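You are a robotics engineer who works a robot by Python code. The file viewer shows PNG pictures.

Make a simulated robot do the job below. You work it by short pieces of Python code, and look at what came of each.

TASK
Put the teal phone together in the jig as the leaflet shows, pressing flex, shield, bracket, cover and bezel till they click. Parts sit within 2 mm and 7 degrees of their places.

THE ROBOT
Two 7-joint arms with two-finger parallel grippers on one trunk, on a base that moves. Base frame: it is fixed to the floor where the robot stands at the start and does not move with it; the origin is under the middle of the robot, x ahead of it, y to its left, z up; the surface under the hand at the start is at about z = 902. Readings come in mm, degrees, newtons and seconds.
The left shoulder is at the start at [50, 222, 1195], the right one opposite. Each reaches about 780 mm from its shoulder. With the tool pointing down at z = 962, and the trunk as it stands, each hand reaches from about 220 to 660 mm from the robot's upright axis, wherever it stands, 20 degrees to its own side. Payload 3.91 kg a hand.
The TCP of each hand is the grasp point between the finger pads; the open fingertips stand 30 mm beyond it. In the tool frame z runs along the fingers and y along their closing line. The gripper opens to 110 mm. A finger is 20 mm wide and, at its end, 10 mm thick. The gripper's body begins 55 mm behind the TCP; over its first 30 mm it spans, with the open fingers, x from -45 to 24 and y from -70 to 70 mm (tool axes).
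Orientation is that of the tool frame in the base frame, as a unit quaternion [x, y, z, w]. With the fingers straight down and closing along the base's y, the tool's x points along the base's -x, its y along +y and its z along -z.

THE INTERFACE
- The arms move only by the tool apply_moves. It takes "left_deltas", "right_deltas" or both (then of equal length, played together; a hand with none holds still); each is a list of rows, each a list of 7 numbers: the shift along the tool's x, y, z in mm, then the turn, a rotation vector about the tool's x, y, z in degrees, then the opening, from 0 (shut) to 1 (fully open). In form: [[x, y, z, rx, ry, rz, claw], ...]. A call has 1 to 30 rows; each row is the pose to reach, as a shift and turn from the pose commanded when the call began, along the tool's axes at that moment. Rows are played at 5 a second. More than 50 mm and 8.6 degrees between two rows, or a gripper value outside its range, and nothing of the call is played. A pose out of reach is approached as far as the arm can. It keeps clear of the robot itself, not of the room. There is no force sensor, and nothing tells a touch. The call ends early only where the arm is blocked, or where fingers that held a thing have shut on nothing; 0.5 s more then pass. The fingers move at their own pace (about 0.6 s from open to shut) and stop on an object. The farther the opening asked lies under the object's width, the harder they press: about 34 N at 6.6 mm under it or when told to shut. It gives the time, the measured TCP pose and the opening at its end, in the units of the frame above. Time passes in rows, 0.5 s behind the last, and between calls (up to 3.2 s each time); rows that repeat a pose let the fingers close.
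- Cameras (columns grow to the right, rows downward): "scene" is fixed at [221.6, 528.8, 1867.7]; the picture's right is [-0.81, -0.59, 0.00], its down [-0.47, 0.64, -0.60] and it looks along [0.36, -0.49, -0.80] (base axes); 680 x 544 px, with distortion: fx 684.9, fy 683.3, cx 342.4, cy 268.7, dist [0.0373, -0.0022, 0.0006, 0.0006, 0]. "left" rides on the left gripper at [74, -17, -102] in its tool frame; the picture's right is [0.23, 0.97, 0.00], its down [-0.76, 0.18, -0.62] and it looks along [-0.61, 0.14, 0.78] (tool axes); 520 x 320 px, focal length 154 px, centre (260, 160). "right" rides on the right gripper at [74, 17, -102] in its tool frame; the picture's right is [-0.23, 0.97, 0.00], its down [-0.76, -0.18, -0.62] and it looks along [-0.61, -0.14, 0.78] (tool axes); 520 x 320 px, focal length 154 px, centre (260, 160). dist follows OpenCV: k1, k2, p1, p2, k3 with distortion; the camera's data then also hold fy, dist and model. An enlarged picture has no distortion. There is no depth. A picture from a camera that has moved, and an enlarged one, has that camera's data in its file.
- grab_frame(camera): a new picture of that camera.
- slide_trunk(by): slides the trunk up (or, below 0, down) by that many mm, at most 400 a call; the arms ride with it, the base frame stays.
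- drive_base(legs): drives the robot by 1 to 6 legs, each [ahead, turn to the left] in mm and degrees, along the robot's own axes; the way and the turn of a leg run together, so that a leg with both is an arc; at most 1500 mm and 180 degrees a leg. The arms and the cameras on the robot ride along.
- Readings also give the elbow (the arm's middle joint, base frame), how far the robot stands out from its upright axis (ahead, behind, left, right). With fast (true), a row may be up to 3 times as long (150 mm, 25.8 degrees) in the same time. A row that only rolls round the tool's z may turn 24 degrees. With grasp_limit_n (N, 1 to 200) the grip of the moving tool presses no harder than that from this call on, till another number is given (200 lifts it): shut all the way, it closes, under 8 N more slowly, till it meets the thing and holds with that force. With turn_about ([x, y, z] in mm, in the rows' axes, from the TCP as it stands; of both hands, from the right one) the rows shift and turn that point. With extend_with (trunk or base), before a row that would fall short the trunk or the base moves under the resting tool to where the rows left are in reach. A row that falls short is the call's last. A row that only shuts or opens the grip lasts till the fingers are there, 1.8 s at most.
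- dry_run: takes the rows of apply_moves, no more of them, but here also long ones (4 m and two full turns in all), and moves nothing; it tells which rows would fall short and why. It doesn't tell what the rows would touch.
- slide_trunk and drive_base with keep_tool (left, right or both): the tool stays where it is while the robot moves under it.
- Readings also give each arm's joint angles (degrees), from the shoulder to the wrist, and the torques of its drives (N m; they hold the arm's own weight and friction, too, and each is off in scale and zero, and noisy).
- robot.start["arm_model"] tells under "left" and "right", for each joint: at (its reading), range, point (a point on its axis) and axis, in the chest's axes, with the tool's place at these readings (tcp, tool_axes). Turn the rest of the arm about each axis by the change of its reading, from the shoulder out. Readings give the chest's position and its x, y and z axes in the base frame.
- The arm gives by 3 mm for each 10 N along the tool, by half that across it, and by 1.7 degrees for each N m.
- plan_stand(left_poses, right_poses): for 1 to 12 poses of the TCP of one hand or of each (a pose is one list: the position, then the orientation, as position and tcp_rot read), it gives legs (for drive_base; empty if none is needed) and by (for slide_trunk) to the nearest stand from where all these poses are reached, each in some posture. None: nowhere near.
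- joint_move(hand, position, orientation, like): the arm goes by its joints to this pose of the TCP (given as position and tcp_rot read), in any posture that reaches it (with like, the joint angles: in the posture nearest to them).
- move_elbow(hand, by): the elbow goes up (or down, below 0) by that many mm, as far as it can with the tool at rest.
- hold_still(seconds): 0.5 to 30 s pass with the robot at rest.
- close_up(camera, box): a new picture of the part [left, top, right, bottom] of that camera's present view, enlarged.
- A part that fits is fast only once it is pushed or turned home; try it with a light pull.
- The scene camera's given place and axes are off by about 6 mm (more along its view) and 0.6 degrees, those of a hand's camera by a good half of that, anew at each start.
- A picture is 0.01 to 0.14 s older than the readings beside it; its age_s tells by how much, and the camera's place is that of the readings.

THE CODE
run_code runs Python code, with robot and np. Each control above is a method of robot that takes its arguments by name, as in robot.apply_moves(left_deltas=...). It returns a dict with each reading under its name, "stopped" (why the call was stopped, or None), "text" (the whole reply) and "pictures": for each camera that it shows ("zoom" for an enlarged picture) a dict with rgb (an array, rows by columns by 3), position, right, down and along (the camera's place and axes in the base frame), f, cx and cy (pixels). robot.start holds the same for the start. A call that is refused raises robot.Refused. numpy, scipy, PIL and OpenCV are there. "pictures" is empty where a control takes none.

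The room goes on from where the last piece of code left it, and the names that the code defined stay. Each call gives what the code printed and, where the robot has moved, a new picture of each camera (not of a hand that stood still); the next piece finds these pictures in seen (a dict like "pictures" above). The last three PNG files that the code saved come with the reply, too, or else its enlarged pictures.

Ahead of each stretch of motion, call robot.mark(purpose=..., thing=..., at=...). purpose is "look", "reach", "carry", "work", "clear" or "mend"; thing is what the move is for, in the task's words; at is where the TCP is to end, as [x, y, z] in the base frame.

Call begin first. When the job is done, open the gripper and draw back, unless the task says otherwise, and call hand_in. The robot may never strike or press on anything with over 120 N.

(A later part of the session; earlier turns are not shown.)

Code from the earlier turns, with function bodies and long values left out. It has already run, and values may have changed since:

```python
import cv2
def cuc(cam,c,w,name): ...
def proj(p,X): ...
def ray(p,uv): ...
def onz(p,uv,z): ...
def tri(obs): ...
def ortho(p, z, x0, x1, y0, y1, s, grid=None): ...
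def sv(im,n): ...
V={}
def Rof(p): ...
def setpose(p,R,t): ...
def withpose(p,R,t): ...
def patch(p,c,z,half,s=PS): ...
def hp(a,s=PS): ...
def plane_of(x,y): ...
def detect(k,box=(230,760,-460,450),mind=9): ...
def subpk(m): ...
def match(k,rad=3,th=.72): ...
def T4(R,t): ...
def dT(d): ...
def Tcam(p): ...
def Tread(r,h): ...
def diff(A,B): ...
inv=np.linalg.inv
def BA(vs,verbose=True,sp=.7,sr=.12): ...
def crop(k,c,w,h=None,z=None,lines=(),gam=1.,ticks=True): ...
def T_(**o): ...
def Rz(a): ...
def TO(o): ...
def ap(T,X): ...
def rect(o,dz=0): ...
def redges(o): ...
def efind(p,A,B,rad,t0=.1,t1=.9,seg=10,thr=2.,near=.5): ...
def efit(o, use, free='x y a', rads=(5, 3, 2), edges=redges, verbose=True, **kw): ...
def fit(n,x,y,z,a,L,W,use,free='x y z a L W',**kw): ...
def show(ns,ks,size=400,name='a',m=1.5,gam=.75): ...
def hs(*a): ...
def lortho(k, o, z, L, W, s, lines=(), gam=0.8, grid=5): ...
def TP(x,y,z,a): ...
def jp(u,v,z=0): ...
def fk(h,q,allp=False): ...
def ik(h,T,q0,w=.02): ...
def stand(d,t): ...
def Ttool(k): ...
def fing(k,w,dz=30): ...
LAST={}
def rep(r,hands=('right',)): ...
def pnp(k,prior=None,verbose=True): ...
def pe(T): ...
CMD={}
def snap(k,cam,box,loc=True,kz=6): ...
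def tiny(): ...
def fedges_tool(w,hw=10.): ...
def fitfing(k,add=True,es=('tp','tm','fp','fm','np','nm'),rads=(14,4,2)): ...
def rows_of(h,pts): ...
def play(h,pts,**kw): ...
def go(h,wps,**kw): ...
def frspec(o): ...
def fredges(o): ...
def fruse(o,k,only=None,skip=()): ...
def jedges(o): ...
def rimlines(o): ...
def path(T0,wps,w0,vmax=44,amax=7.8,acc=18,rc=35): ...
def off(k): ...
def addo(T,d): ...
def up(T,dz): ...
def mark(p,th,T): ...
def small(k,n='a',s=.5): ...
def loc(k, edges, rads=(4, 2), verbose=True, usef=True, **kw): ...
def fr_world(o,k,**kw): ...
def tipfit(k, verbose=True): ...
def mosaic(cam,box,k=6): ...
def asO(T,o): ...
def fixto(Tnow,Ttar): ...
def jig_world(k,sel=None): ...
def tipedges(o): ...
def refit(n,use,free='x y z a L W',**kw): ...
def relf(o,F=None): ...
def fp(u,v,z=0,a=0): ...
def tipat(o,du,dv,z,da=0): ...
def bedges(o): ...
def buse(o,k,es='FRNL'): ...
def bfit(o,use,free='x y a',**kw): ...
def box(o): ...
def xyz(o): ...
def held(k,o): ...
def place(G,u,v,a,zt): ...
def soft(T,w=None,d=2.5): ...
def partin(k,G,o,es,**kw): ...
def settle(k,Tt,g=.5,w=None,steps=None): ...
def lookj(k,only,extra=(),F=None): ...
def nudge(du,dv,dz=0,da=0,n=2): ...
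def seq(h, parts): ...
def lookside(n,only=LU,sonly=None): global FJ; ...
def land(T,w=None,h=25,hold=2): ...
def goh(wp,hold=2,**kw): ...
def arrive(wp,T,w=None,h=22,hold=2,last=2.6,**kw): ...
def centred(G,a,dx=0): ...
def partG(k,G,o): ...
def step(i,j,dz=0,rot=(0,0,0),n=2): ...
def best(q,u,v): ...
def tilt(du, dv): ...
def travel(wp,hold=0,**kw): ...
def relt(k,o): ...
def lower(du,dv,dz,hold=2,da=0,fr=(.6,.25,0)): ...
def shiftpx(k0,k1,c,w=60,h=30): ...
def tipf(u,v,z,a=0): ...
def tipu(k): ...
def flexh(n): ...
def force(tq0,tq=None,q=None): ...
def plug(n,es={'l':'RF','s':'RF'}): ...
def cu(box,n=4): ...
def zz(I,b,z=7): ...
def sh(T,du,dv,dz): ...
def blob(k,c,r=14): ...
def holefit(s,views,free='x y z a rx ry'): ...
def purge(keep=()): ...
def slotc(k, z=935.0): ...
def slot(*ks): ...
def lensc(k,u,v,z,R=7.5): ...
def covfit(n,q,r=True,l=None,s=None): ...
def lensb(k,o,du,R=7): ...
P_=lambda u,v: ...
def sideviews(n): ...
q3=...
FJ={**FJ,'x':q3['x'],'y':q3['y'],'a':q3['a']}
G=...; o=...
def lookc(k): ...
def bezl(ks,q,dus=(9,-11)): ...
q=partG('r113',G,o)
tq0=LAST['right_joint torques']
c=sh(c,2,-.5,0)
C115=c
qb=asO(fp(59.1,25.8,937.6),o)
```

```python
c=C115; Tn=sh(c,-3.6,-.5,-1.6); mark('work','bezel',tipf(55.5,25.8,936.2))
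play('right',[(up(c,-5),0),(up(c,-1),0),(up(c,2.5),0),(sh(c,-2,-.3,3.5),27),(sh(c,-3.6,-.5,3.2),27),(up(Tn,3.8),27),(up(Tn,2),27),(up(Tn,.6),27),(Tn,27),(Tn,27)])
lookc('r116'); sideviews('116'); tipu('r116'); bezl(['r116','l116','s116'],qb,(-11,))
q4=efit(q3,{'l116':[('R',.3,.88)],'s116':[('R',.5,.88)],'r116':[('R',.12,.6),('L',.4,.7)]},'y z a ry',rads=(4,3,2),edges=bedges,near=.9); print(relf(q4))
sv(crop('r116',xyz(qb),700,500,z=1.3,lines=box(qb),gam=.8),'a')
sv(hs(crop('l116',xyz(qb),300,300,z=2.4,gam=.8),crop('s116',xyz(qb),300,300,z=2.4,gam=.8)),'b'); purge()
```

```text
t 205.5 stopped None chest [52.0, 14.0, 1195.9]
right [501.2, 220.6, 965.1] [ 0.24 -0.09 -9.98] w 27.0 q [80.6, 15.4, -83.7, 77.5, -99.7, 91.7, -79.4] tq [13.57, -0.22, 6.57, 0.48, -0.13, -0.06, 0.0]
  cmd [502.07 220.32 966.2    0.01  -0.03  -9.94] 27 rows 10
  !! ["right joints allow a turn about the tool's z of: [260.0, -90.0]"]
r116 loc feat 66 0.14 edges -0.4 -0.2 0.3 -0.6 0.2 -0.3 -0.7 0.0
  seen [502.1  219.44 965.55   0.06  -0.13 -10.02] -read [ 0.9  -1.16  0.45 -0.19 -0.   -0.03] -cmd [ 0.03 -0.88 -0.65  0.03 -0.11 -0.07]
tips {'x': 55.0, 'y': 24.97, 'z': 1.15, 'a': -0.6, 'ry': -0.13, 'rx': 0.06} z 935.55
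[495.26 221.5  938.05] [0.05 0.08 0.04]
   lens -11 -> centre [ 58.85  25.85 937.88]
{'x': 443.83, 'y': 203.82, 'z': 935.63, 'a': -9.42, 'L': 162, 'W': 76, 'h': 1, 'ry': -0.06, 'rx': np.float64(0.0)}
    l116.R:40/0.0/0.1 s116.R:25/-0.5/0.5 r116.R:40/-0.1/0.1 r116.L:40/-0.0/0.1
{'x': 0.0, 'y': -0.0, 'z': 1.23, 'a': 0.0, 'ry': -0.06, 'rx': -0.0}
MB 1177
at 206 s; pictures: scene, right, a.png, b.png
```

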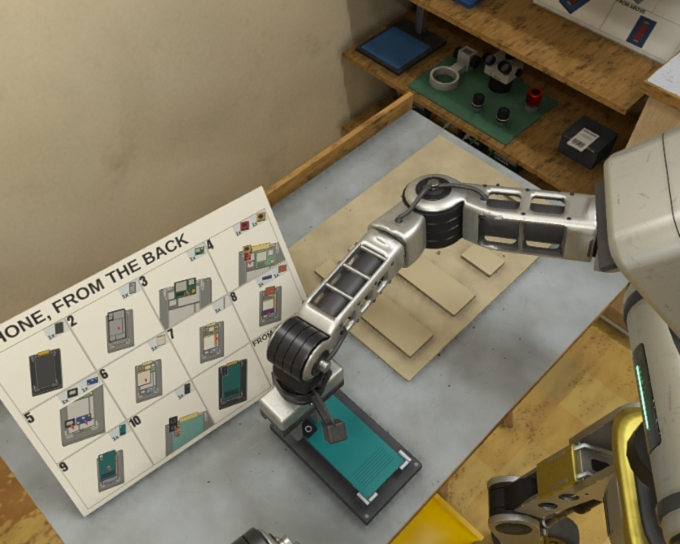

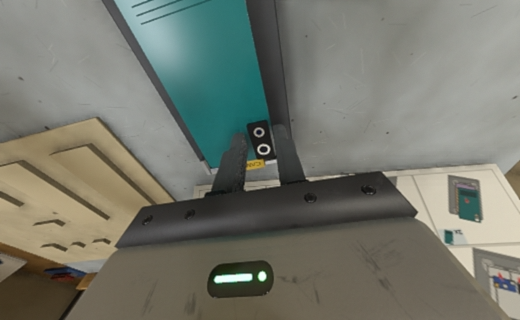

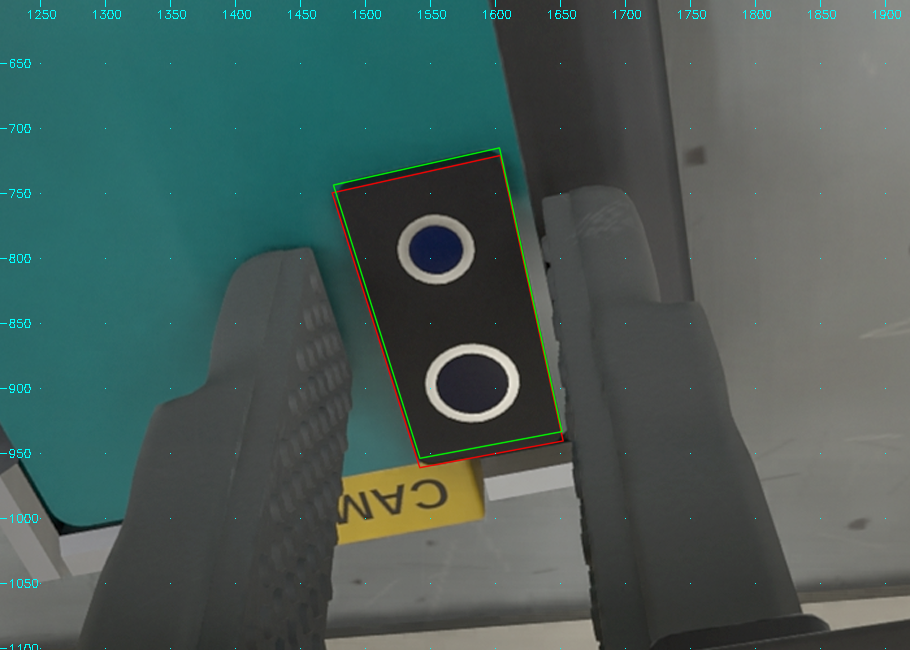

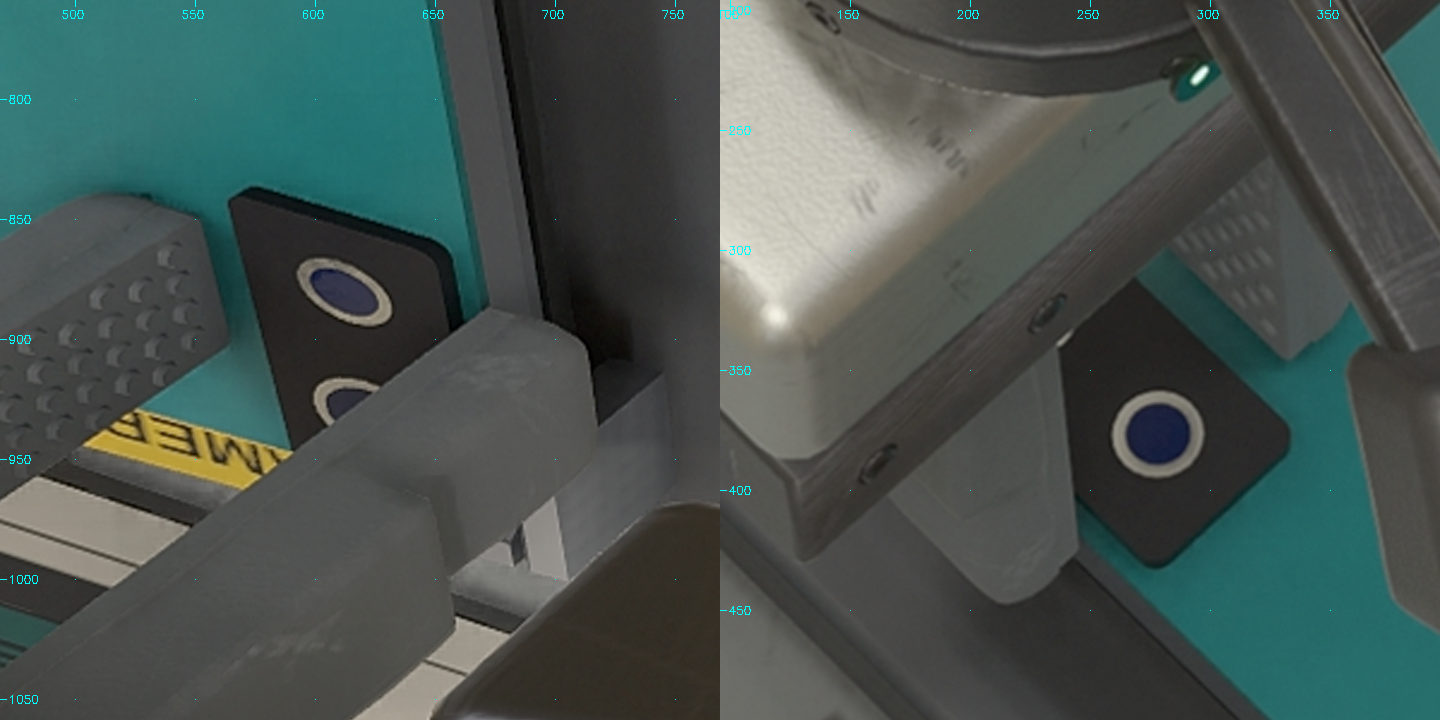

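```python
c=CMD['right']; C116=c
play('right',[(c,0)],grasp_limit_n=3)
play('right',[(up(c,1.2),0)]*2)
lookc('r117'); sideviews('117'); tipu('r117'); bezl(['r117','l117','s117'],{**qb,'z':938.5},(-11,))
pc=proj(V['l116'],ap(fp(35,33,934),[0,0,0]))
sv(hs(crop('l116',pc,160,160,z=5,gam=.6),crop('l117',pc,160,160,z=5,gam=.6)),'b'); purge()
```

```text
t 206.5 stopped None chest [52.0, 14.0, 1195.9]
right [501.1, 220.7, 965.1] [ 0.24 -0.09 -9.98] w 19.5 q [80.6, 15.4, -83.7, 77.5, -99.7, 91.7, -79.4] tq [14.01, 0.12, 6.78, 0.45, -0.09, 0.01, 0.01]
  cmd [502.07 220.32 966.2    0.01  -0.03  -9.94] 0 rows 1
  !! ["right joints allow a turn about the tool's z of: [260.0, -90.0]"]
t 207.1 stopped None chest [51.9, 14.0, 1195.9]
right [501.9, 221.4, 967.1] [ 0.24 -0.09 -9.98] w 19.5 q [80.7, 15.4, -83.6, 77.5, -99.7, 91.8, -79.4] tq [13.85, 0.29, 6.65, 0.6, -0.08, -0.07, 0.03]
  cmd [502.07 220.32 967.4    0.01  -0.03  -9.94] 0 rows 2
  !! ["right joints allow a turn about the tool's z of: [260.0, -90.0]"]
r117 loc feat 70 0.12 edges -0.2 0.0 0.2 -0.1 0.2 -0.1 -2.8 2.4
  seen [502.01 219.44 966.95   0.07  -0.13 -10.  ] -read [ 0.11 -1.96 -0.15 -0.17 -0.01 -0.02] -cmd [-0.06 -0.88 -0.45  0.05 -0.11 -0.06]
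tips {'x': 54.91, 'y': 24.96, 'z': 2.55, 'a': -0.59, 'ry': -0.13, 'rx': 0.07} z 936.95
[495.32 220.73 939.39] [0.03 0.09 0.07]
   lens -11 -> centre [ 59.04  25.1  939.22]
MB 1198
at 207 s; pictures: scene, right, b.png
```

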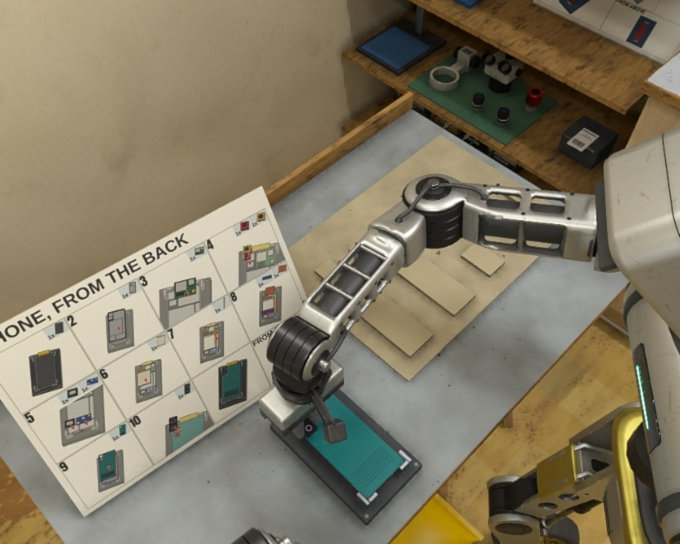

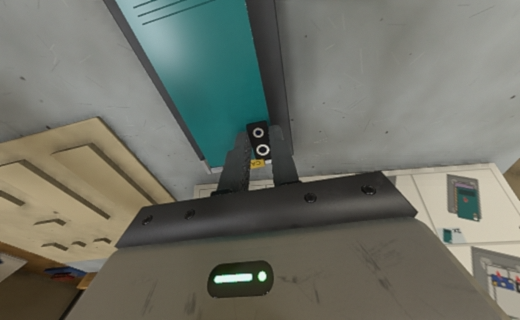

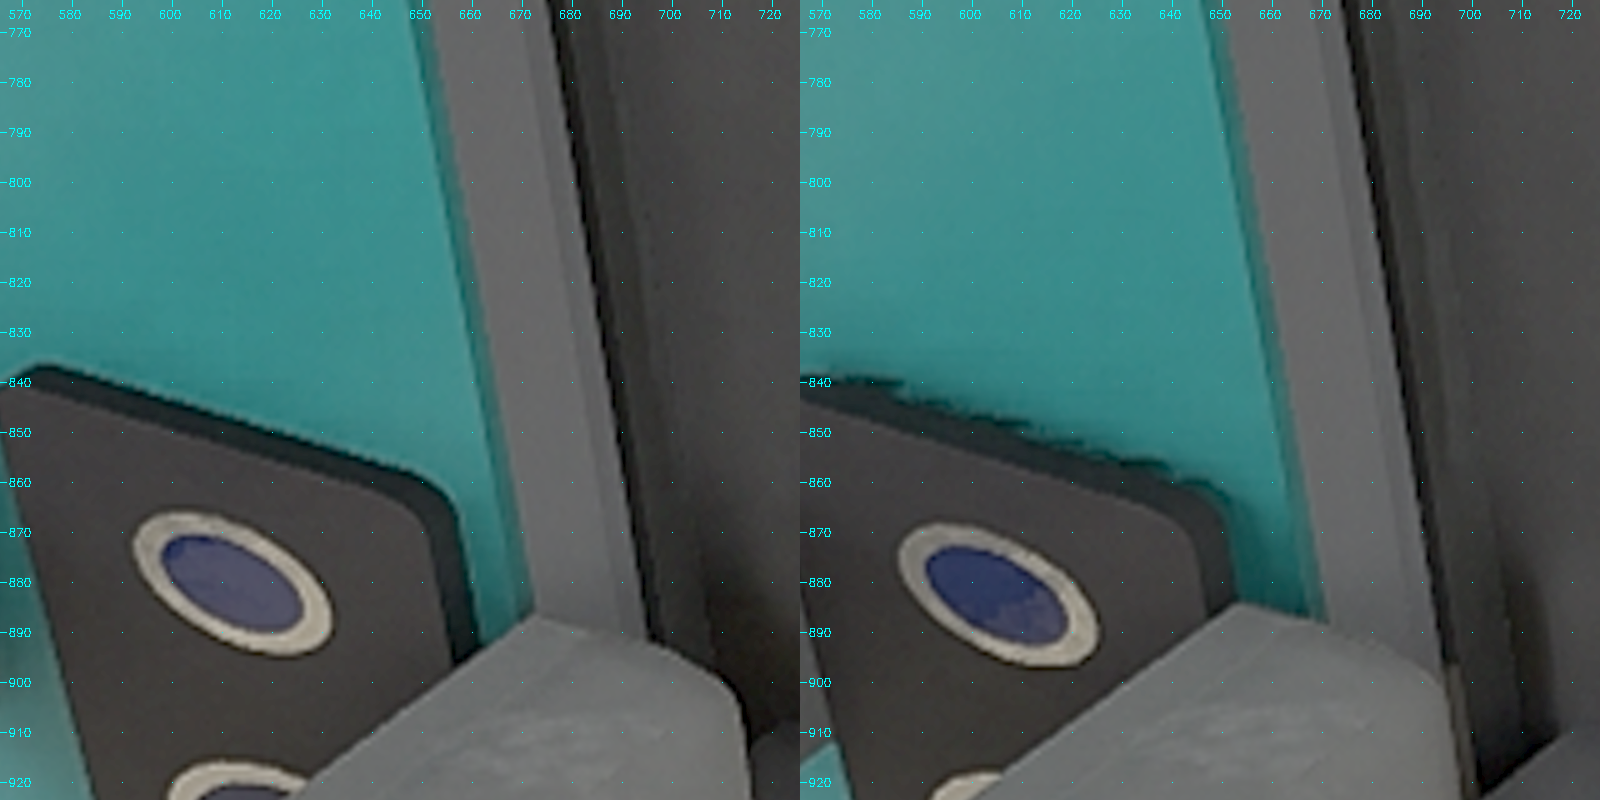

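```python
def covf(n,q,free='y z a ry'):
    q=efit(q,{'l'+n:[('R',.3,.88)],'s'+n:[('R',.5,.88)],'r'+n:[('R',.12,.6),('L',.4,.7)]},free,rads=(4,3,2),edges=bedges,near=.9); print('cover',relf(q)); return q
q5=covf('117',q4)
def stripe(n):
    # end points of the first and last stripe, seen from left and scene
    out=[]
    for (u,v) in ((-55.3,29.8),(-55.3,-30.2)):
        uv={}
        for k in ('l','s'):
            g=lambda kk,m:lortho(kk,FJ,935.5,(u-15-m,u+15+m),(v-4-m,v+4+m),10,gam=1.,grid=1000)[...,1].astype(np.float32)
            r=subpk(cv2.matchTemplate(g(k+n,1.8),g(k+'109',0),cv2.TM_CCOEFF_NORMED)); mm=cv2.matchTemplate(g(k+n,1.8),g(k+'109',0),cv2.TM_CCOEFF_NORMED)
            d=(np.array(np.unravel_index(mm.argmax(),mm.shape)) if r is None else r[0])/10-1.8
            uv[k+n]=proj(V[k+n],ap(fp(u-d[0],v-d[1],935.5),[0,0,0]))
        X,_=tri([(V[k],p) for k,p in uv.items()]); out.append(np.round(ap(inv(fp(0,0)),X)-[u,v,935.5],2))
    print(n,'stripe shifts',out)
for n in ('114','115','116','117'): stripe(n)
for k in ('r116','r117'):
    print(k,[np.round(lensb(k,{**qb,'z':938.5},du),1) for du in (-11,)])
f0=asO(TO({**FJ,'x':444.635,'y':203.225,'a':-9.403,'z':0})@T4(Rz(0),[-8.3,-31,932.2]),dict(L=108,W=7.9,h=.6))
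f=efit(f0,{'r72':[('R',.25,.85),('L',.15,.75)],'l72':[('R',.25,.88)],'s72':[('R',.25,.88)]},'y z a ry',rads=(3,2,1.5),near=.9)
sv(hs(crop('r116',xyz(qb),360,360,z=2,gam=.7),crop('r117',xyz(qb),360,360,z=2,gam=.7)),'a')
```

```text
{'x': 443.83, 'y': 203.55, 'z': 935.62, 'a': -9.68, 'L': 162, 'W': 76, 'h': 1, 'ry': -0.1, 'rx': np.float64(0.0)}
    l117.R:40/0.1/0.1 s117.R:25/-0.4/0.4 r117.R:40/-0.1/0.1 r117.L:40/-0.1/0.1
cover {'x': 0.05, 'y': -0.28, 'z': 1.22, 'a': -0.26, 'ry': -0.1, 'rx': 0.0}
114 stripe shifts [array([0.1, 0. , 0. ]), array([ 0.1, -0. , -0. ])]
115 stripe shifts [array([ 0., -0., -0.]), array([-0.06,  0.09,  0.26])]
116 stripe shifts [array([-0. , -0.2,  0. ]), array([-0. , -0.1,  0. ])]
117 stripe shifts [array([ 0.3, -0.2, -0. ]), array([ 0.08, -0.12, -0.02])]
r116 [array([1553.9,  793.7])]
r117 [array([1549.5,  796.3])]
Traceback (most recent call last):
  File "code171", line 20, in <module>
    f=efit(f0,{'r72':[('R',.25,.85),('L',.15,.75)],'l72':[('R',.25,.88)],'s72':[('R',.25,.88)]},'y z a ry',rads=(3,2,1.5),near=.9)
  File "code17", line 52, in efit
    q=efind(V[k],*E[e[0]],rad,e[1],e[2],**kw)
  File "code17", line 29, in efind
    h,w=p['rgb'].shape[:2]
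        ~^^^^^^^
KeyError: 'rgb'
at 207 s; pictures: none, as the robot has not moved
```

```python
c=C116; mark('mend','bezel',up(c,4.2))
play('right',[(up(c,d),0) for d in (2.2,3.2,4.2)])
force([14.01, 0.12, 6.78, 0.45, -0.09, 0.01, 0.01])
def lookc(k): lookj(k,['none'],jig_world('',['FR']))
lookc('r118'); sideviews('118'); tipu('r118'); bezl(['r118','l118','s118'],{**qb,'z':942},(-11,)); q6=covf('118',q5); stripe('118')
print(lensb('r118',{**qb,'z':942},-11))
sv(hs(crop('l117',pc,160,160,z=5,gam=.6),crop('l118',pc,160,160,z=5,gam=.6)),'b'); purge()
```

```text
t 207.9 stopped None chest [52.0, 14.0, 1195.9]
right [502.7, 219.4, 971.4] [ 0.24 -0.09 -9.98] w 19.5 q [81.1, 15.5, -83.4, 77.7, -99.4, 92.1, -79.4] tq [14.3, 0.1, 6.89, 0.58, -0.02, 0.02, 0.0]
  cmd [502.07 220.32 970.4    0.01  -0.03  -9.94] 0 rows 3
  !! ["right joints allow a turn about the tool's z of: [260.0, -90.0]"]
force on part (N, base axes) [-0.3 -0.3  0.8]
r118 loc feat 70 0.11 edges -0.1 0.1 0.2 -0.0 0.1 2.4 -0.0
  seen [502.54 218.86 970.38   0.08  -0.11 -10.  ] -read [-0.16 -0.54 -1.02 -0.16  0.01 -0.02] -cmd [ 0.47 -1.47 -0.02  0.06 -0.09 -0.06]
tips {'x': 55.52, 'y': 24.47, 'z': 5.98, 'a': -0.59, 'ry': -0.11, 'rx': 0.08} z 940.38
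[495.83 220.16 942.78] [0.07 0.04 0.04]
   lens -11 -> centre [ 59.63  24.62 942.61]
{'x': 443.83, 'y': 203.43, 'z': 935.62, 'a': -9.68, 'L': 162, 'W': 76, 'h': 1, 'ry': -0.18, 'rx': np.float64(0.0)}
    l118.R:40/0.2/0.2 s118.R:25/-0.2/0.2 r118.R:40/-0.1/0.1 r118.L:40/-0.1/0.1
cover {'x': 0.07, 'y': -0.39, 'z': 1.22, 'a': -0.27, 'ry': -0.18, 'rx': -0.0}
118 stripe shifts [array([ 0.4, -0.2,  0. ]), array([ 0.09, -0.11, -0.  ])]
[1549.501  796.227]
MB 1219
at 208 s; pictures: scene, right, b.png
```

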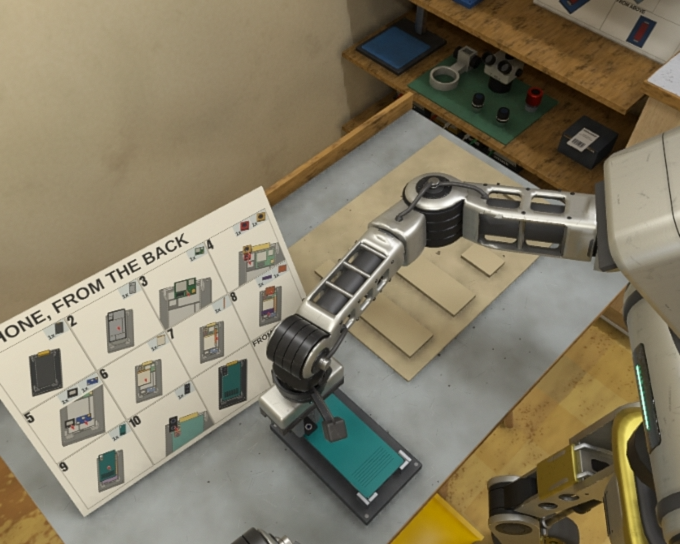

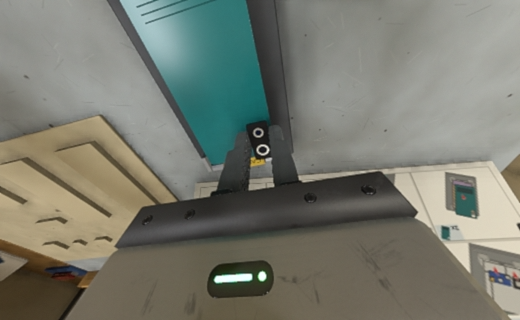

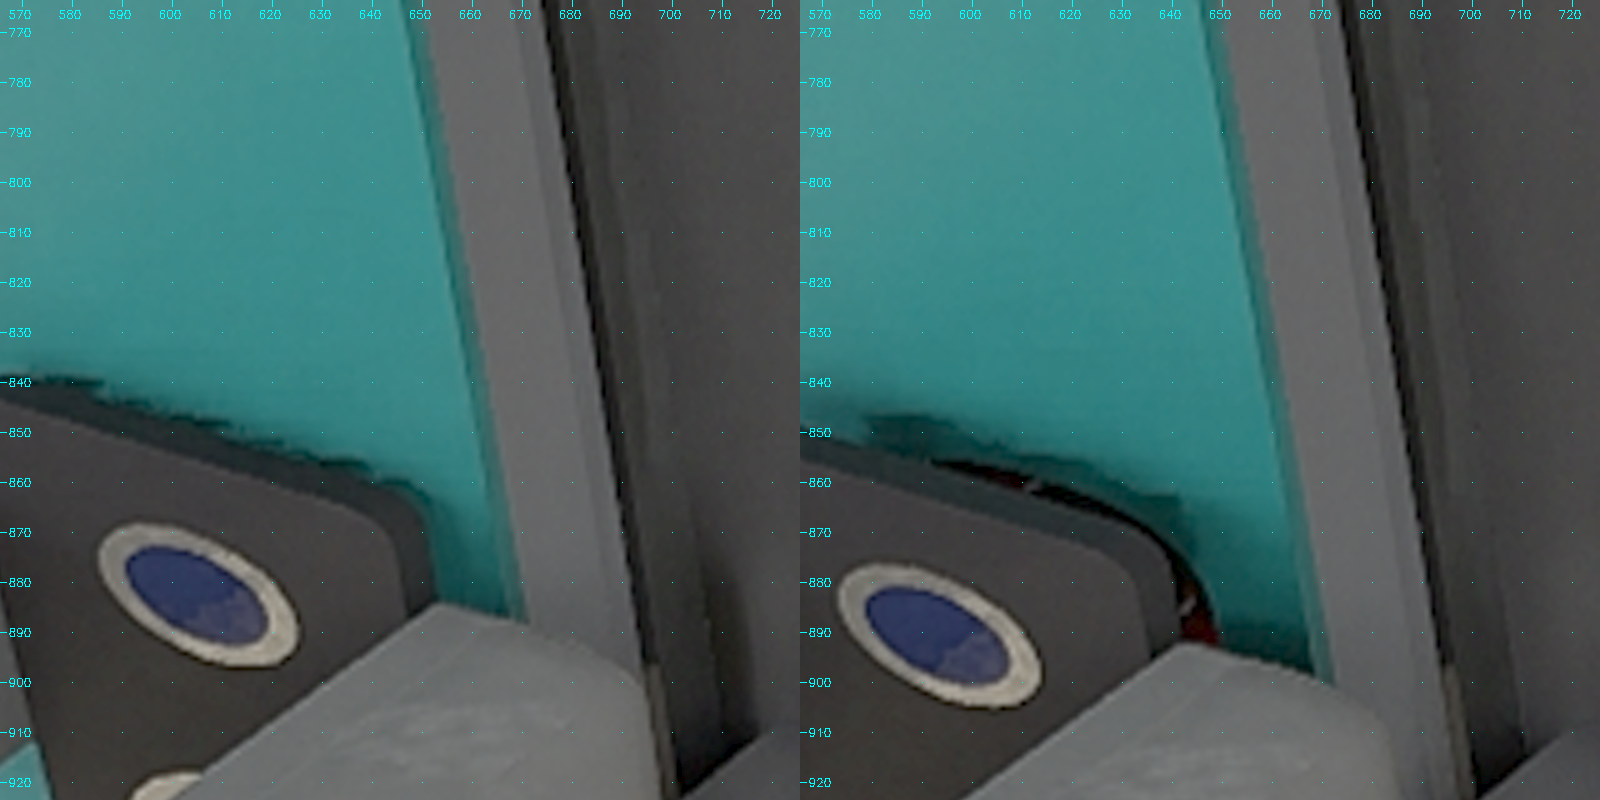

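```python
c=C116; mark('mend','bezel',up(c,7))
play('right',[(up(c,d),0) for d in (5.6,7)])
force([14.01, 0.12, 6.78, 0.45, -0.09, 0.01, 0.01])
lookc('r119'); sideviews('119'); tipu('r119'); bezl(['r119','l119','s119'],{**qb,'z':945},(-11,)); q7=covf('119',q6); stripe('119')
print(lensb('r119',{**qb,'z':945},-11))
sv(hs(*[crop(k,pc,160,200,z=3.3,gam=.6) for k in ('l117','l118','l119')]),'b'); purge()
```

```text
t 208.8 stopped None chest [51.9, 14.0, 1195.9]
right [500.1, 220.5, 974.5] [ 0.24 -0.09 -9.98] w 19.5 q [81.3, 15.5, -83.3, 78.0, -99.2, 92.4, -79.1] tq [14.17, -0.1, 6.74, 0.36, -0.08, -0.06, -0.07]
  cmd [502.07 220.32 973.2    0.01  -0.03  -9.94] 0 rows 2
  !! ["right joints allow a turn about the tool's z of: [260.0, -90.0]"]
force on part (N, base axes) [ 0.1  0.5 -0. ]
r119 loc feat 72 0.1 edges -0.1 0.1 0.2 -0.1 0.2 -0.0
  seen [501.25 219.05 973.09   0.07  -0.12 -10.02] -read [ 1.15 -1.45 -1.41 -0.17  0.01 -0.04] -cmd [-0.82 -1.27 -0.11  0.05 -0.1  -0.08]
tips {'x': 54.22, 'y': 24.46, 'z': 8.69, 'a': -0.6, 'ry': -0.12, 'rx': 0.07} z 943.09
[494.62 220.29 945.46] [0.05 0.12 0.08]
   lens -11 -> centre [ 58.41  24.55 945.29]
{'x': 443.83, 'y': 203.45, 'z': 935.63, 'a': -9.67, 'L': 162, 'W': 76, 'h': 1, 'ry': -0.2, 'rx': np.float64(0.0)}
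    l119.R:40/0.2/0.2 s119.R:25/-0.2/0.2 r119.R:40/-0.1/0.1 r119.L:39/-0.1/0.2
cover {'x': 0.06, 'y': -0.37, 'z': 1.23, 'a': -0.25, 'ry': -0.2, 'rx': 0.0}
119 stripe shifts [array([ 0.45, -0.22, -0.12]), array([ 0.1 , -0.22, -0.05])]
[1549.506  796.301]
MB 1240
at 209 s; pictures: scene, b.png
```

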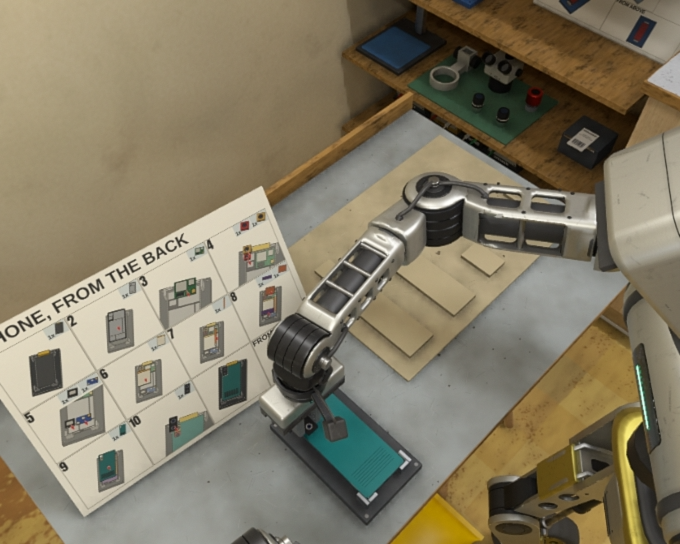

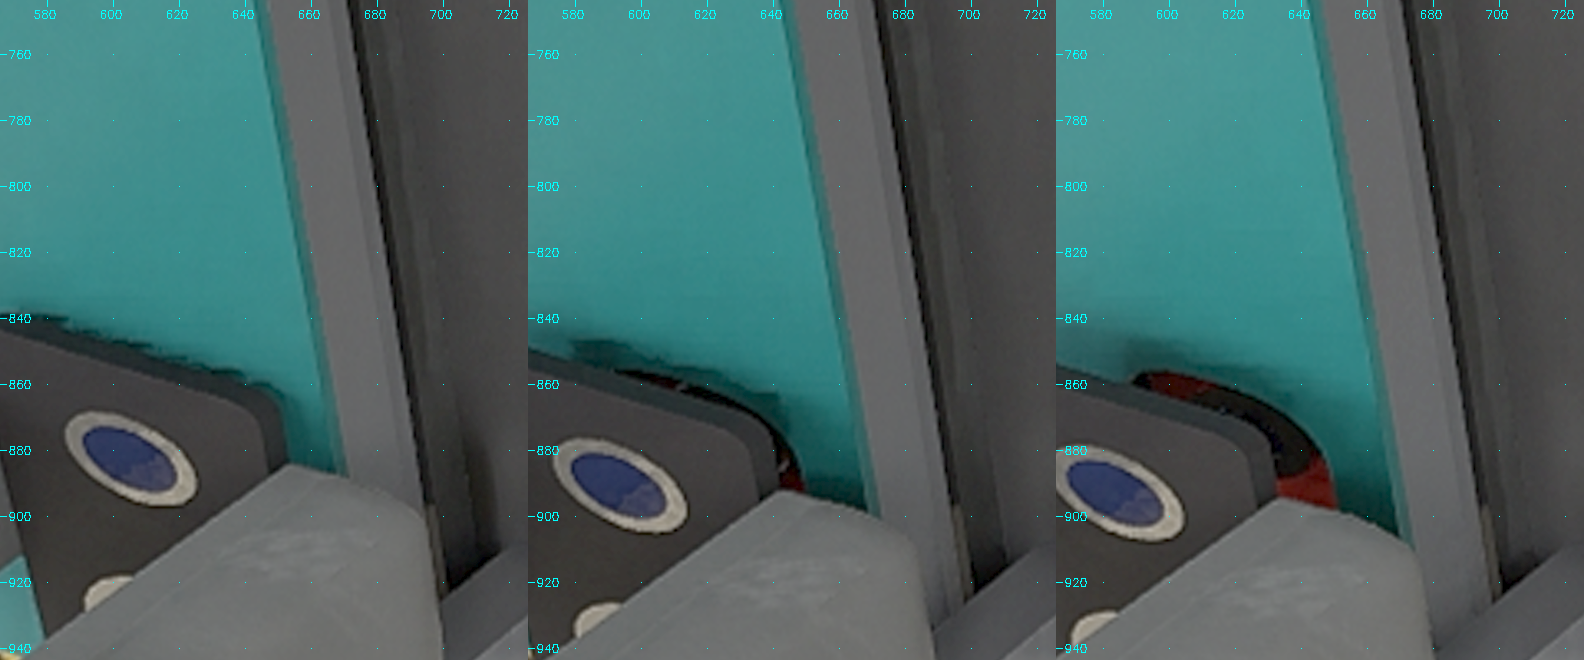

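```python
c=sh(C116,.1,.15,0); C120=c; mark('mend','bezel',c)
play('right',[(up(c,d),0) for d in (11,16,18,15,11,7.5,5,3.4,2.8,2.8)],grasp_limit_n=12)
tq0=LAST['right_joint torques']
lookc('r120'); sideviews('120'); tipu('r120'); bezl(['r120','l120','s120'],{**qb,'z':940.7},(-11,)); q8=covf('120',q7); stripe('120')
print(lensb('r120',{**qb,'z':940.7},-11)); tiny(); purge()
```

```text
t 210.9 stopped None chest [52.0, 14.0, 1195.9]
right [501.8, 220.7, 969.4] [ 0.24 -0.09 -9.98] w 19.2 q [81.0, 15.3, -83.6, 77.4, -99.5, 91.9, -79.4] tq [13.95, 0.04, 6.86, 0.58, -0.07, -0.02, 0.02]
  cmd [502.19 220.46 969.     0.01  -0.03  -9.94] 0 rows 10
  !! ["right joints allow a turn about the tool's z of: [260.0, -90.0]"]
r120 loc feat 71 0.09 edges -0.1 0.1 0.2 -0.2 0.2 1.3 -0.0
  seen [502.44 219.87 968.72   0.08  -0.12  -9.99] -read [ 0.64 -0.83 -0.68 -0.16 -0.   -0.  ] -cmd [ 0.25 -0.59 -0.28  0.06 -0.11 -0.04]
tips {'x': 55.26, 'y': 25.45, 'z': 4.32, 'a': -0.57, 'ry': -0.12, 'rx': 0.08} z 938.72
[495.78 221.1  941.11] [0.06 0.11 0.05]
   lens -11 -> centre [ 59.42  25.54 940.94]
{'x': 443.83, 'y': 203.43, 'z': 935.6, 'a': -9.7, 'L': 162, 'W': 76, 'h': 1, 'ry': -0.14, 'rx': np.float64(0.0)}
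    l120.R:40/0.1/0.1 s120.R:25/-0.2/0.2 r120.R:40/-0.1/0.1 r120.L:40/-0.1/0.1
cover {'x': 0.07, 'y': -0.39, 'z': 1.2, 'a': -0.28, 'ry': -0.14, 'rx': 0.0}
120 stripe shifts [array([ 0.45, -0.22, -0.12]), array([ 0.07, -0.1 ,  0.03])]
[1549.48   796.276]
MB 1260
at 211 s; pictures: scene, right, z.png
```

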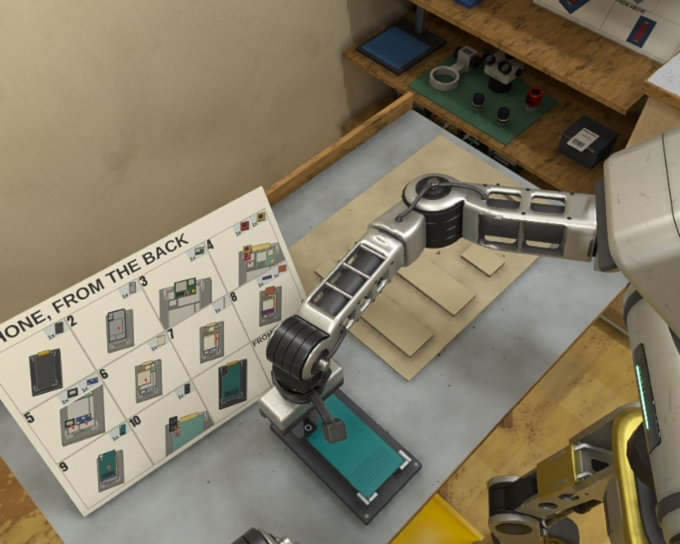

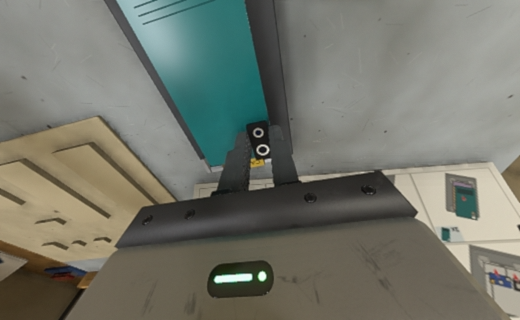

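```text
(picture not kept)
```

```python
c=C120; mark('mend','bezel',c)
def st(n,z=938.3):
    force(tq0); lookj('r'+n,['none'],jig_world('',['FR'])); sideviews(n); tipu('r'+n); bezl(['r'+n,'l'+n,'s'+n],{**qb,'z':z},(-11,)); print('   in grip px',lensb('r'+n,{**qb,'z':z},-11)); purge()
play('right',[(up(c,d),0) for d in (1.4,.2,-.4)]); st('121')
play('right',[(up(c,d),0) for d in (-1.6,-2.8)]); st('122')
play('right',[(up(c,d),0) for d in (-5,-7,-8.5)]); st('123')
sv(hs(*[crop(k,pc,160,200,z=3.3,gam=.6) for k in ('l121','l122','l123')]),'b')
```

```text
t 211.6 stopped None chest [51.9, 14.0, 1195.9]
right [503.0, 220.6, 967.1] [ 0.24 -0.09 -9.98] w 19.2 q [80.8, 15.3, -83.7, 77.4, -99.6, 91.7, -79.5] tq [13.45, 0.25, 6.24, 0.77, -0.13, -0.08, 0.03]
  cmd [502.19 220.46 965.8    0.01  -0.03  -9.94] 0 rows 3
  !! ["right joints allow a turn about the tool's z of: [260.0, -90.0]"]
force on part (N, base axes) [-0.1 -0.4 -1.2]
r121 loc feat 66 0.12 edges -0.1 0.1 0.2 0.0 0.2 0.3 -0.1
  seen [502.61 219.55 966.65   0.09  -0.13 -10.  ] -read [-0.39 -1.05 -0.45 -0.15 -0.01 -0.02] -cmd [ 0.41 -0.91  0.85  0.07 -0.11 -0.06]
tips {'x': 55.48, 'y': 25.18, 'z': 2.25, 'a': -0.59, 'ry': -0.13, 'rx': 0.09} z 936.65
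[495.94 220.8  939.06] [0.06 0.1  0.04]
   lens -11 -> centre [ 59.63  25.27 938.89]
   in grip px [1549.486  796.253]
MB 1281
t 212.2 stopped None chest [51.7, 14.0, 1195.9]
right [501.7, 219.9, 965.3] [ 0.24 -0.09 -9.98] w 19.2 q [80.7, 15.3, -83.8, 77.4, -99.7, 91.6, -79.5] tq [12.32, -0.1, 5.48, 0.33, -0.32, -0.15, 0.03]
  cmd [502.19 220.46 963.4    0.01  -0.03  -9.94] 0 rows 2
  !! ["right joints allow a turn about the tool's z of: [260.0, -90.0]"]
force on part (N, base axes) [ 0.5  1.  -4.5]
r122 loc feat 66 0.11 edges -0.1 0.1 0.2 -0.1 0.1 1.2 -0.1
  seen [502.26 219.6  965.53   0.12  -0.13 -10.  ] -read [ 0.56 -0.3   0.23 -0.13 -0.02 -0.01] -cmd [ 0.07 -0.86  2.13  0.09 -0.12 -0.05]
tips {'x': 55.14, 'y': 25.18, 'z': 1.13, 'a': -0.58, 'ry': -0.13, 'rx': 0.12} z 935.53
[495.66 220.82 937.87] [0.07 0.11 0.07]
   lens -11 -> centre [ 59.35  25.24 937.7 ]
   in grip px [1549.445  796.237]
MB 1302
t 212.9 stopped None chest [51.3, 13.4, 1195.0]
right [501.6, 219.9, 965.1] [ 0.25 -0.21 -9.98] w 19.2 q [80.6, 15.3, -83.8, 77.3, -99.8, 91.4, -79.5] tq [8.0, 0.45, 2.04, -0.11, -0.33, -0.36, -0.07]
  cmd [502.19 220.46 957.7    0.01  -0.03  -9.94] 0 rows 3
  !! ["right joints allow a turn about the tool's z of: [260.0, -90.0]"]
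force on part (N, base axes) [  0.9   0.9 -14.9]
r123 loc feat 68 0.1 edges -0.1 0.1 0.3 -0.0 0.2 2.0 -0.0
  seen [502.23 219.56 965.37   0.27  -0.19  -9.99] -read [ 0.63 -0.34  0.27  0.02  0.01 -0.  ] -cmd [ 0.04 -0.9   7.67  0.23 -0.2  -0.04]
tips {'x': 55.14, 'y': 25.22, 'z': 0.97, 'a': -0.57, 'ry': -0.19, 'rx': 0.27} z 935.37
[495.62 220.89 937.78] [0.05 0.1  0.05]
   lens -11 -> centre [ 59.3   25.3  937.61]
   in grip px [1549.443  796.37 ]
MB 1323
at 213 s; pictures: scene, right, b.png
```

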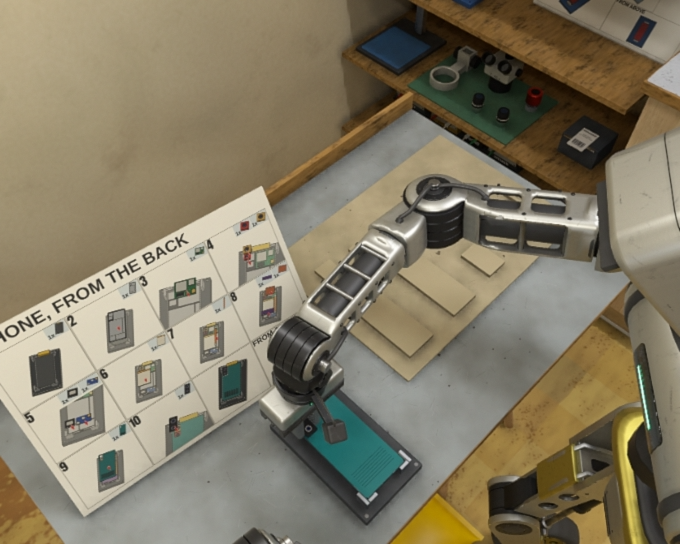

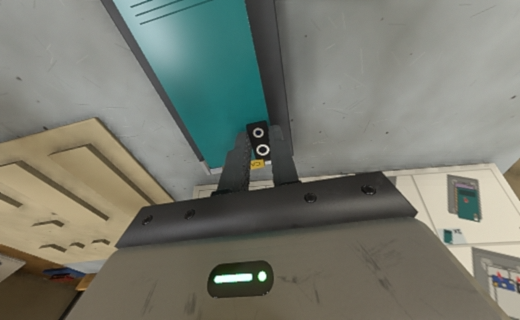

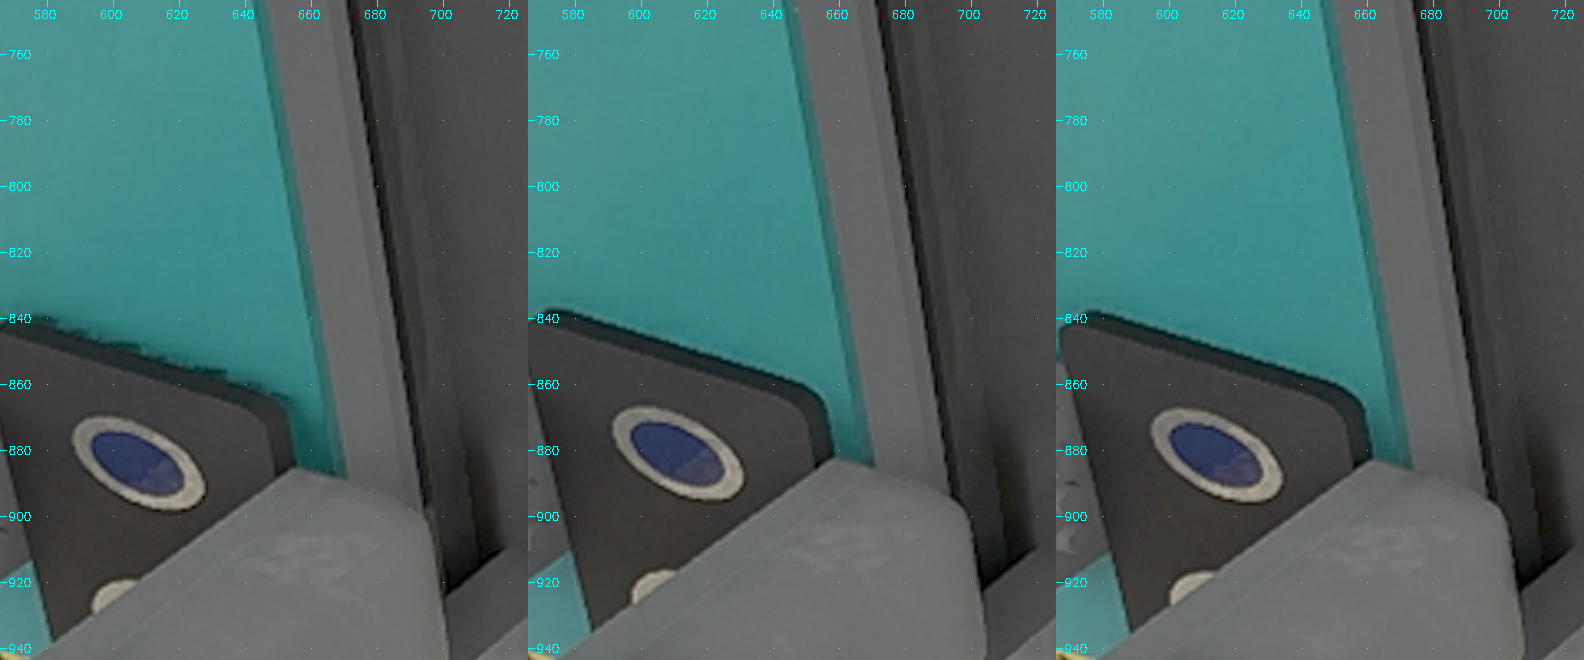

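```python
c=C120; mark('work','bezel',up(c,.7))
play('right',[(up(c,d),0) for d in (-5.5,-3,-1.4,-.5,-.5)]); st('124')
play('right',[(up(c,d),0) for d in (.5,.5)]); st('125'); q9=covf('125',q8); stripe('125')
sv(hs(*[lortho(k,FJ,935.5,(15,60),(10,50),13,gam=.6) for k in ('l123','l124','l125')]),'b')
```

```text
t 214.0 stopped None chest [52.0, 13.2, 1195.1]
right [501.9, 219.8, 965.3] [ 0.12 -0.1  -9.98] w 19.2 q [80.7, 15.5, -83.7, 77.5, -99.7, 91.5, -79.4] tq [13.32, 1.04, 6.24, 0.34, -0.34, 0.37, -0.01]
  cmd [502.19 220.46 965.7    0.01  -0.03  -9.94] 0 rows 5
  !! ["right joints allow a turn about the tool's z of: [260.0, -90.0]"]
force on part (N, base axes) [ 0.7 -1.9 -1.1]
r124 loc feat 67 0.1 edges -0.1 0.1 0.2 -0.1 0.2 1.3 -0.0
  seen [502.48 219.43 965.59   0.21  -0.08 -10.  ] -read [ 0.58 -0.37  0.29  0.09  0.01 -0.01] -cmd [ 0.29 -1.03 -0.11  0.19 -0.09 -0.05]
tips {'x': 55.36, 'y': 25.1, 'z': 1.19, 'a': -0.58, 'ry': -0.08, 'rx': 0.21} z 935.59
[495.79 220.77 938.05] [0.05 0.08 0.03]
   lens -11 -> centre [ 59.49  25.22 937.88]
   in grip px [1549.53   796.364]
MB 1344
t 214.5 stopped None chest [52.2, 13.2, 1195.1]
right [502.1, 219.8, 965.5] [ 0.12 -0.1  -9.98] w 19.2 q [80.7, 15.4, -83.7, 77.5, -99.7, 91.6, -79.4] tq [14.79, 0.1, 6.87, 0.58, -0.18, 0.23, 0.01]
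  cmd [502.19 220.46 966.7    0.01  -0.03  -9.94] 0 rows 2
  !! ["right joints allow a turn about the tool's z of: [260.0, -90.0]"]
force on part (N, base axes) [ 0.1 -0.7  1.6]
r125 loc feat 67 0.11 edges -0.1 0.1 0.2 -0.1 0.2 0.4 -0.1
  seen [502.63 219.5  966.18   0.16  -0.2  -10.01] -read [ 0.53 -0.3   0.68  0.01 -0.1  -0.02] -cmd [ 0.44 -0.96 -0.52  0.12 -0.19 -0.06]
tips {'x': 55.55, 'y': 25.16, 'z': 1.78, 'a': -0.59, 'ry': -0.2, 'rx': 0.16} z 936.18
[496.01 220.78 938.63] [0.04 0.08 0.04]
   lens -11 -> centre [ 59.71  25.26 938.46]
   in grip px [1549.501  796.398]
MB 1364
{'x': 443.83, 'y': 203.4, 'z': 935.93, 'a': -9.69, 'L': 162, 'W': 76, 'h': 1, 'ry': -0.38, 'rx': np.float64(0.0)}
    l125.R:40/0.1/0.1 s125.R:25/-0.3/0.3 r125.R:40/-0.1/0.1 r125.L:40/-0.1/0.1
cover {'x': 0.07, 'y': -0.42, 'z': 1.53, 'a': -0.27, 'ry': -0.38, 'rx': 0.0}
125 stripe shifts [array([ 0.9, -0.3, -0. ]), array([ 0.56, -0.16,  0.13])]
at 216 s; pictures: scene, b.png
```

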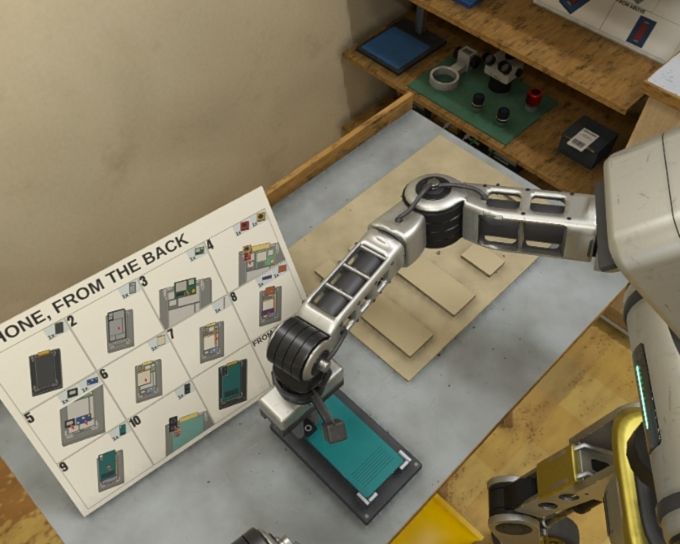

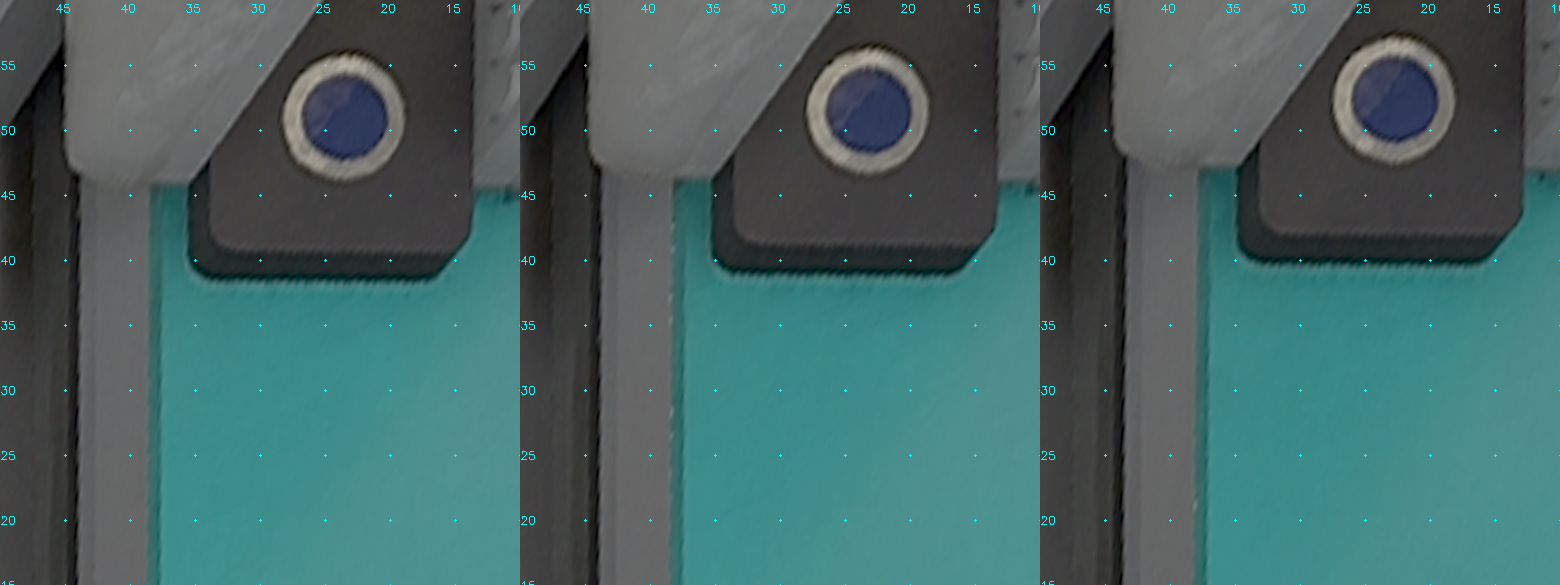

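```python
c=C120; mark('work','bezel',up(c,1.5))
play('right',[(up(c,d),0) for d in (1.5,1.5)]); st('126',939.3); q10=covf('126',{**q9,'z':936.3,'ry':-.7}); stripe('126')
sv(hs(*[lortho(k,FJ,935.5,(15,60),(10,50),13,gam=.6) for k in ('l124','l125','l126')]),'b')
```

```text
t 216.0 stopped None chest [52.1, 13.1, 1195.2]
right [503.6, 221.6, 967.1] [  0.13  -0.22 -10.1 ] w 19.2 q [80.9, 15.4, -83.7, 77.5, -99.6, 91.7, -79.4] tq [15.05, -0.1, 7.57, 0.67, -0.11, 0.07, 0.04]
  cmd [502.19 220.46 967.7    0.01  -0.03  -9.94] 0 rows 2
  !! ["right joints allow a turn about the tool's z of: [260.0, -90.0]"]
force on part (N, base axes) [-0.1 -0.1  2.5]
r126 loc feat 70 0.13 edges -0.1 0.1 0.2 0.1 0.1 0.2 -0.1
  seen [502.6  219.6  967.49   0.13  -0.21  -9.99] -read [-1.   -2.    0.39 -0.    0.01  0.11] -cmd [ 0.4  -0.86 -0.21  0.09 -0.2  -0.04]
tips {'x': 55.51, 'y': 25.24, 'z': 3.09, 'a': -0.57, 'ry': -0.21, 'rx': 0.13} z 937.49
[495.89 220.91 939.99] [0.06 0.06 0.03]
   lens -11 -> centre [ 59.57  25.38 939.82]
   in grip px [1549.449  796.306]
MB 1385
{'x': 443.83, 'y': 203.43, 'z': 936.79, 'a': -9.64, 'L': 162, 'W': 76, 'h': 1, 'ry': -0.69, 'rx': np.float64(0.0)}
    l126.R:40/0.1/0.1 s126.R:25/-0.2/0.2 r126.R:40/-0.1/0.1 r126.L:40/-0.1/0.1
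cover {'x': 0.07, 'y': -0.4, 'z': 2.39, 'a': -0.23, 'ry': -0.69, 'rx': 0.0}
126 stripe shifts [array([ 0.84, -0.28,  0.76]), array([ 0.56, -0.16,  0.68])]
at 216 s; pictures: scene, b.png
```

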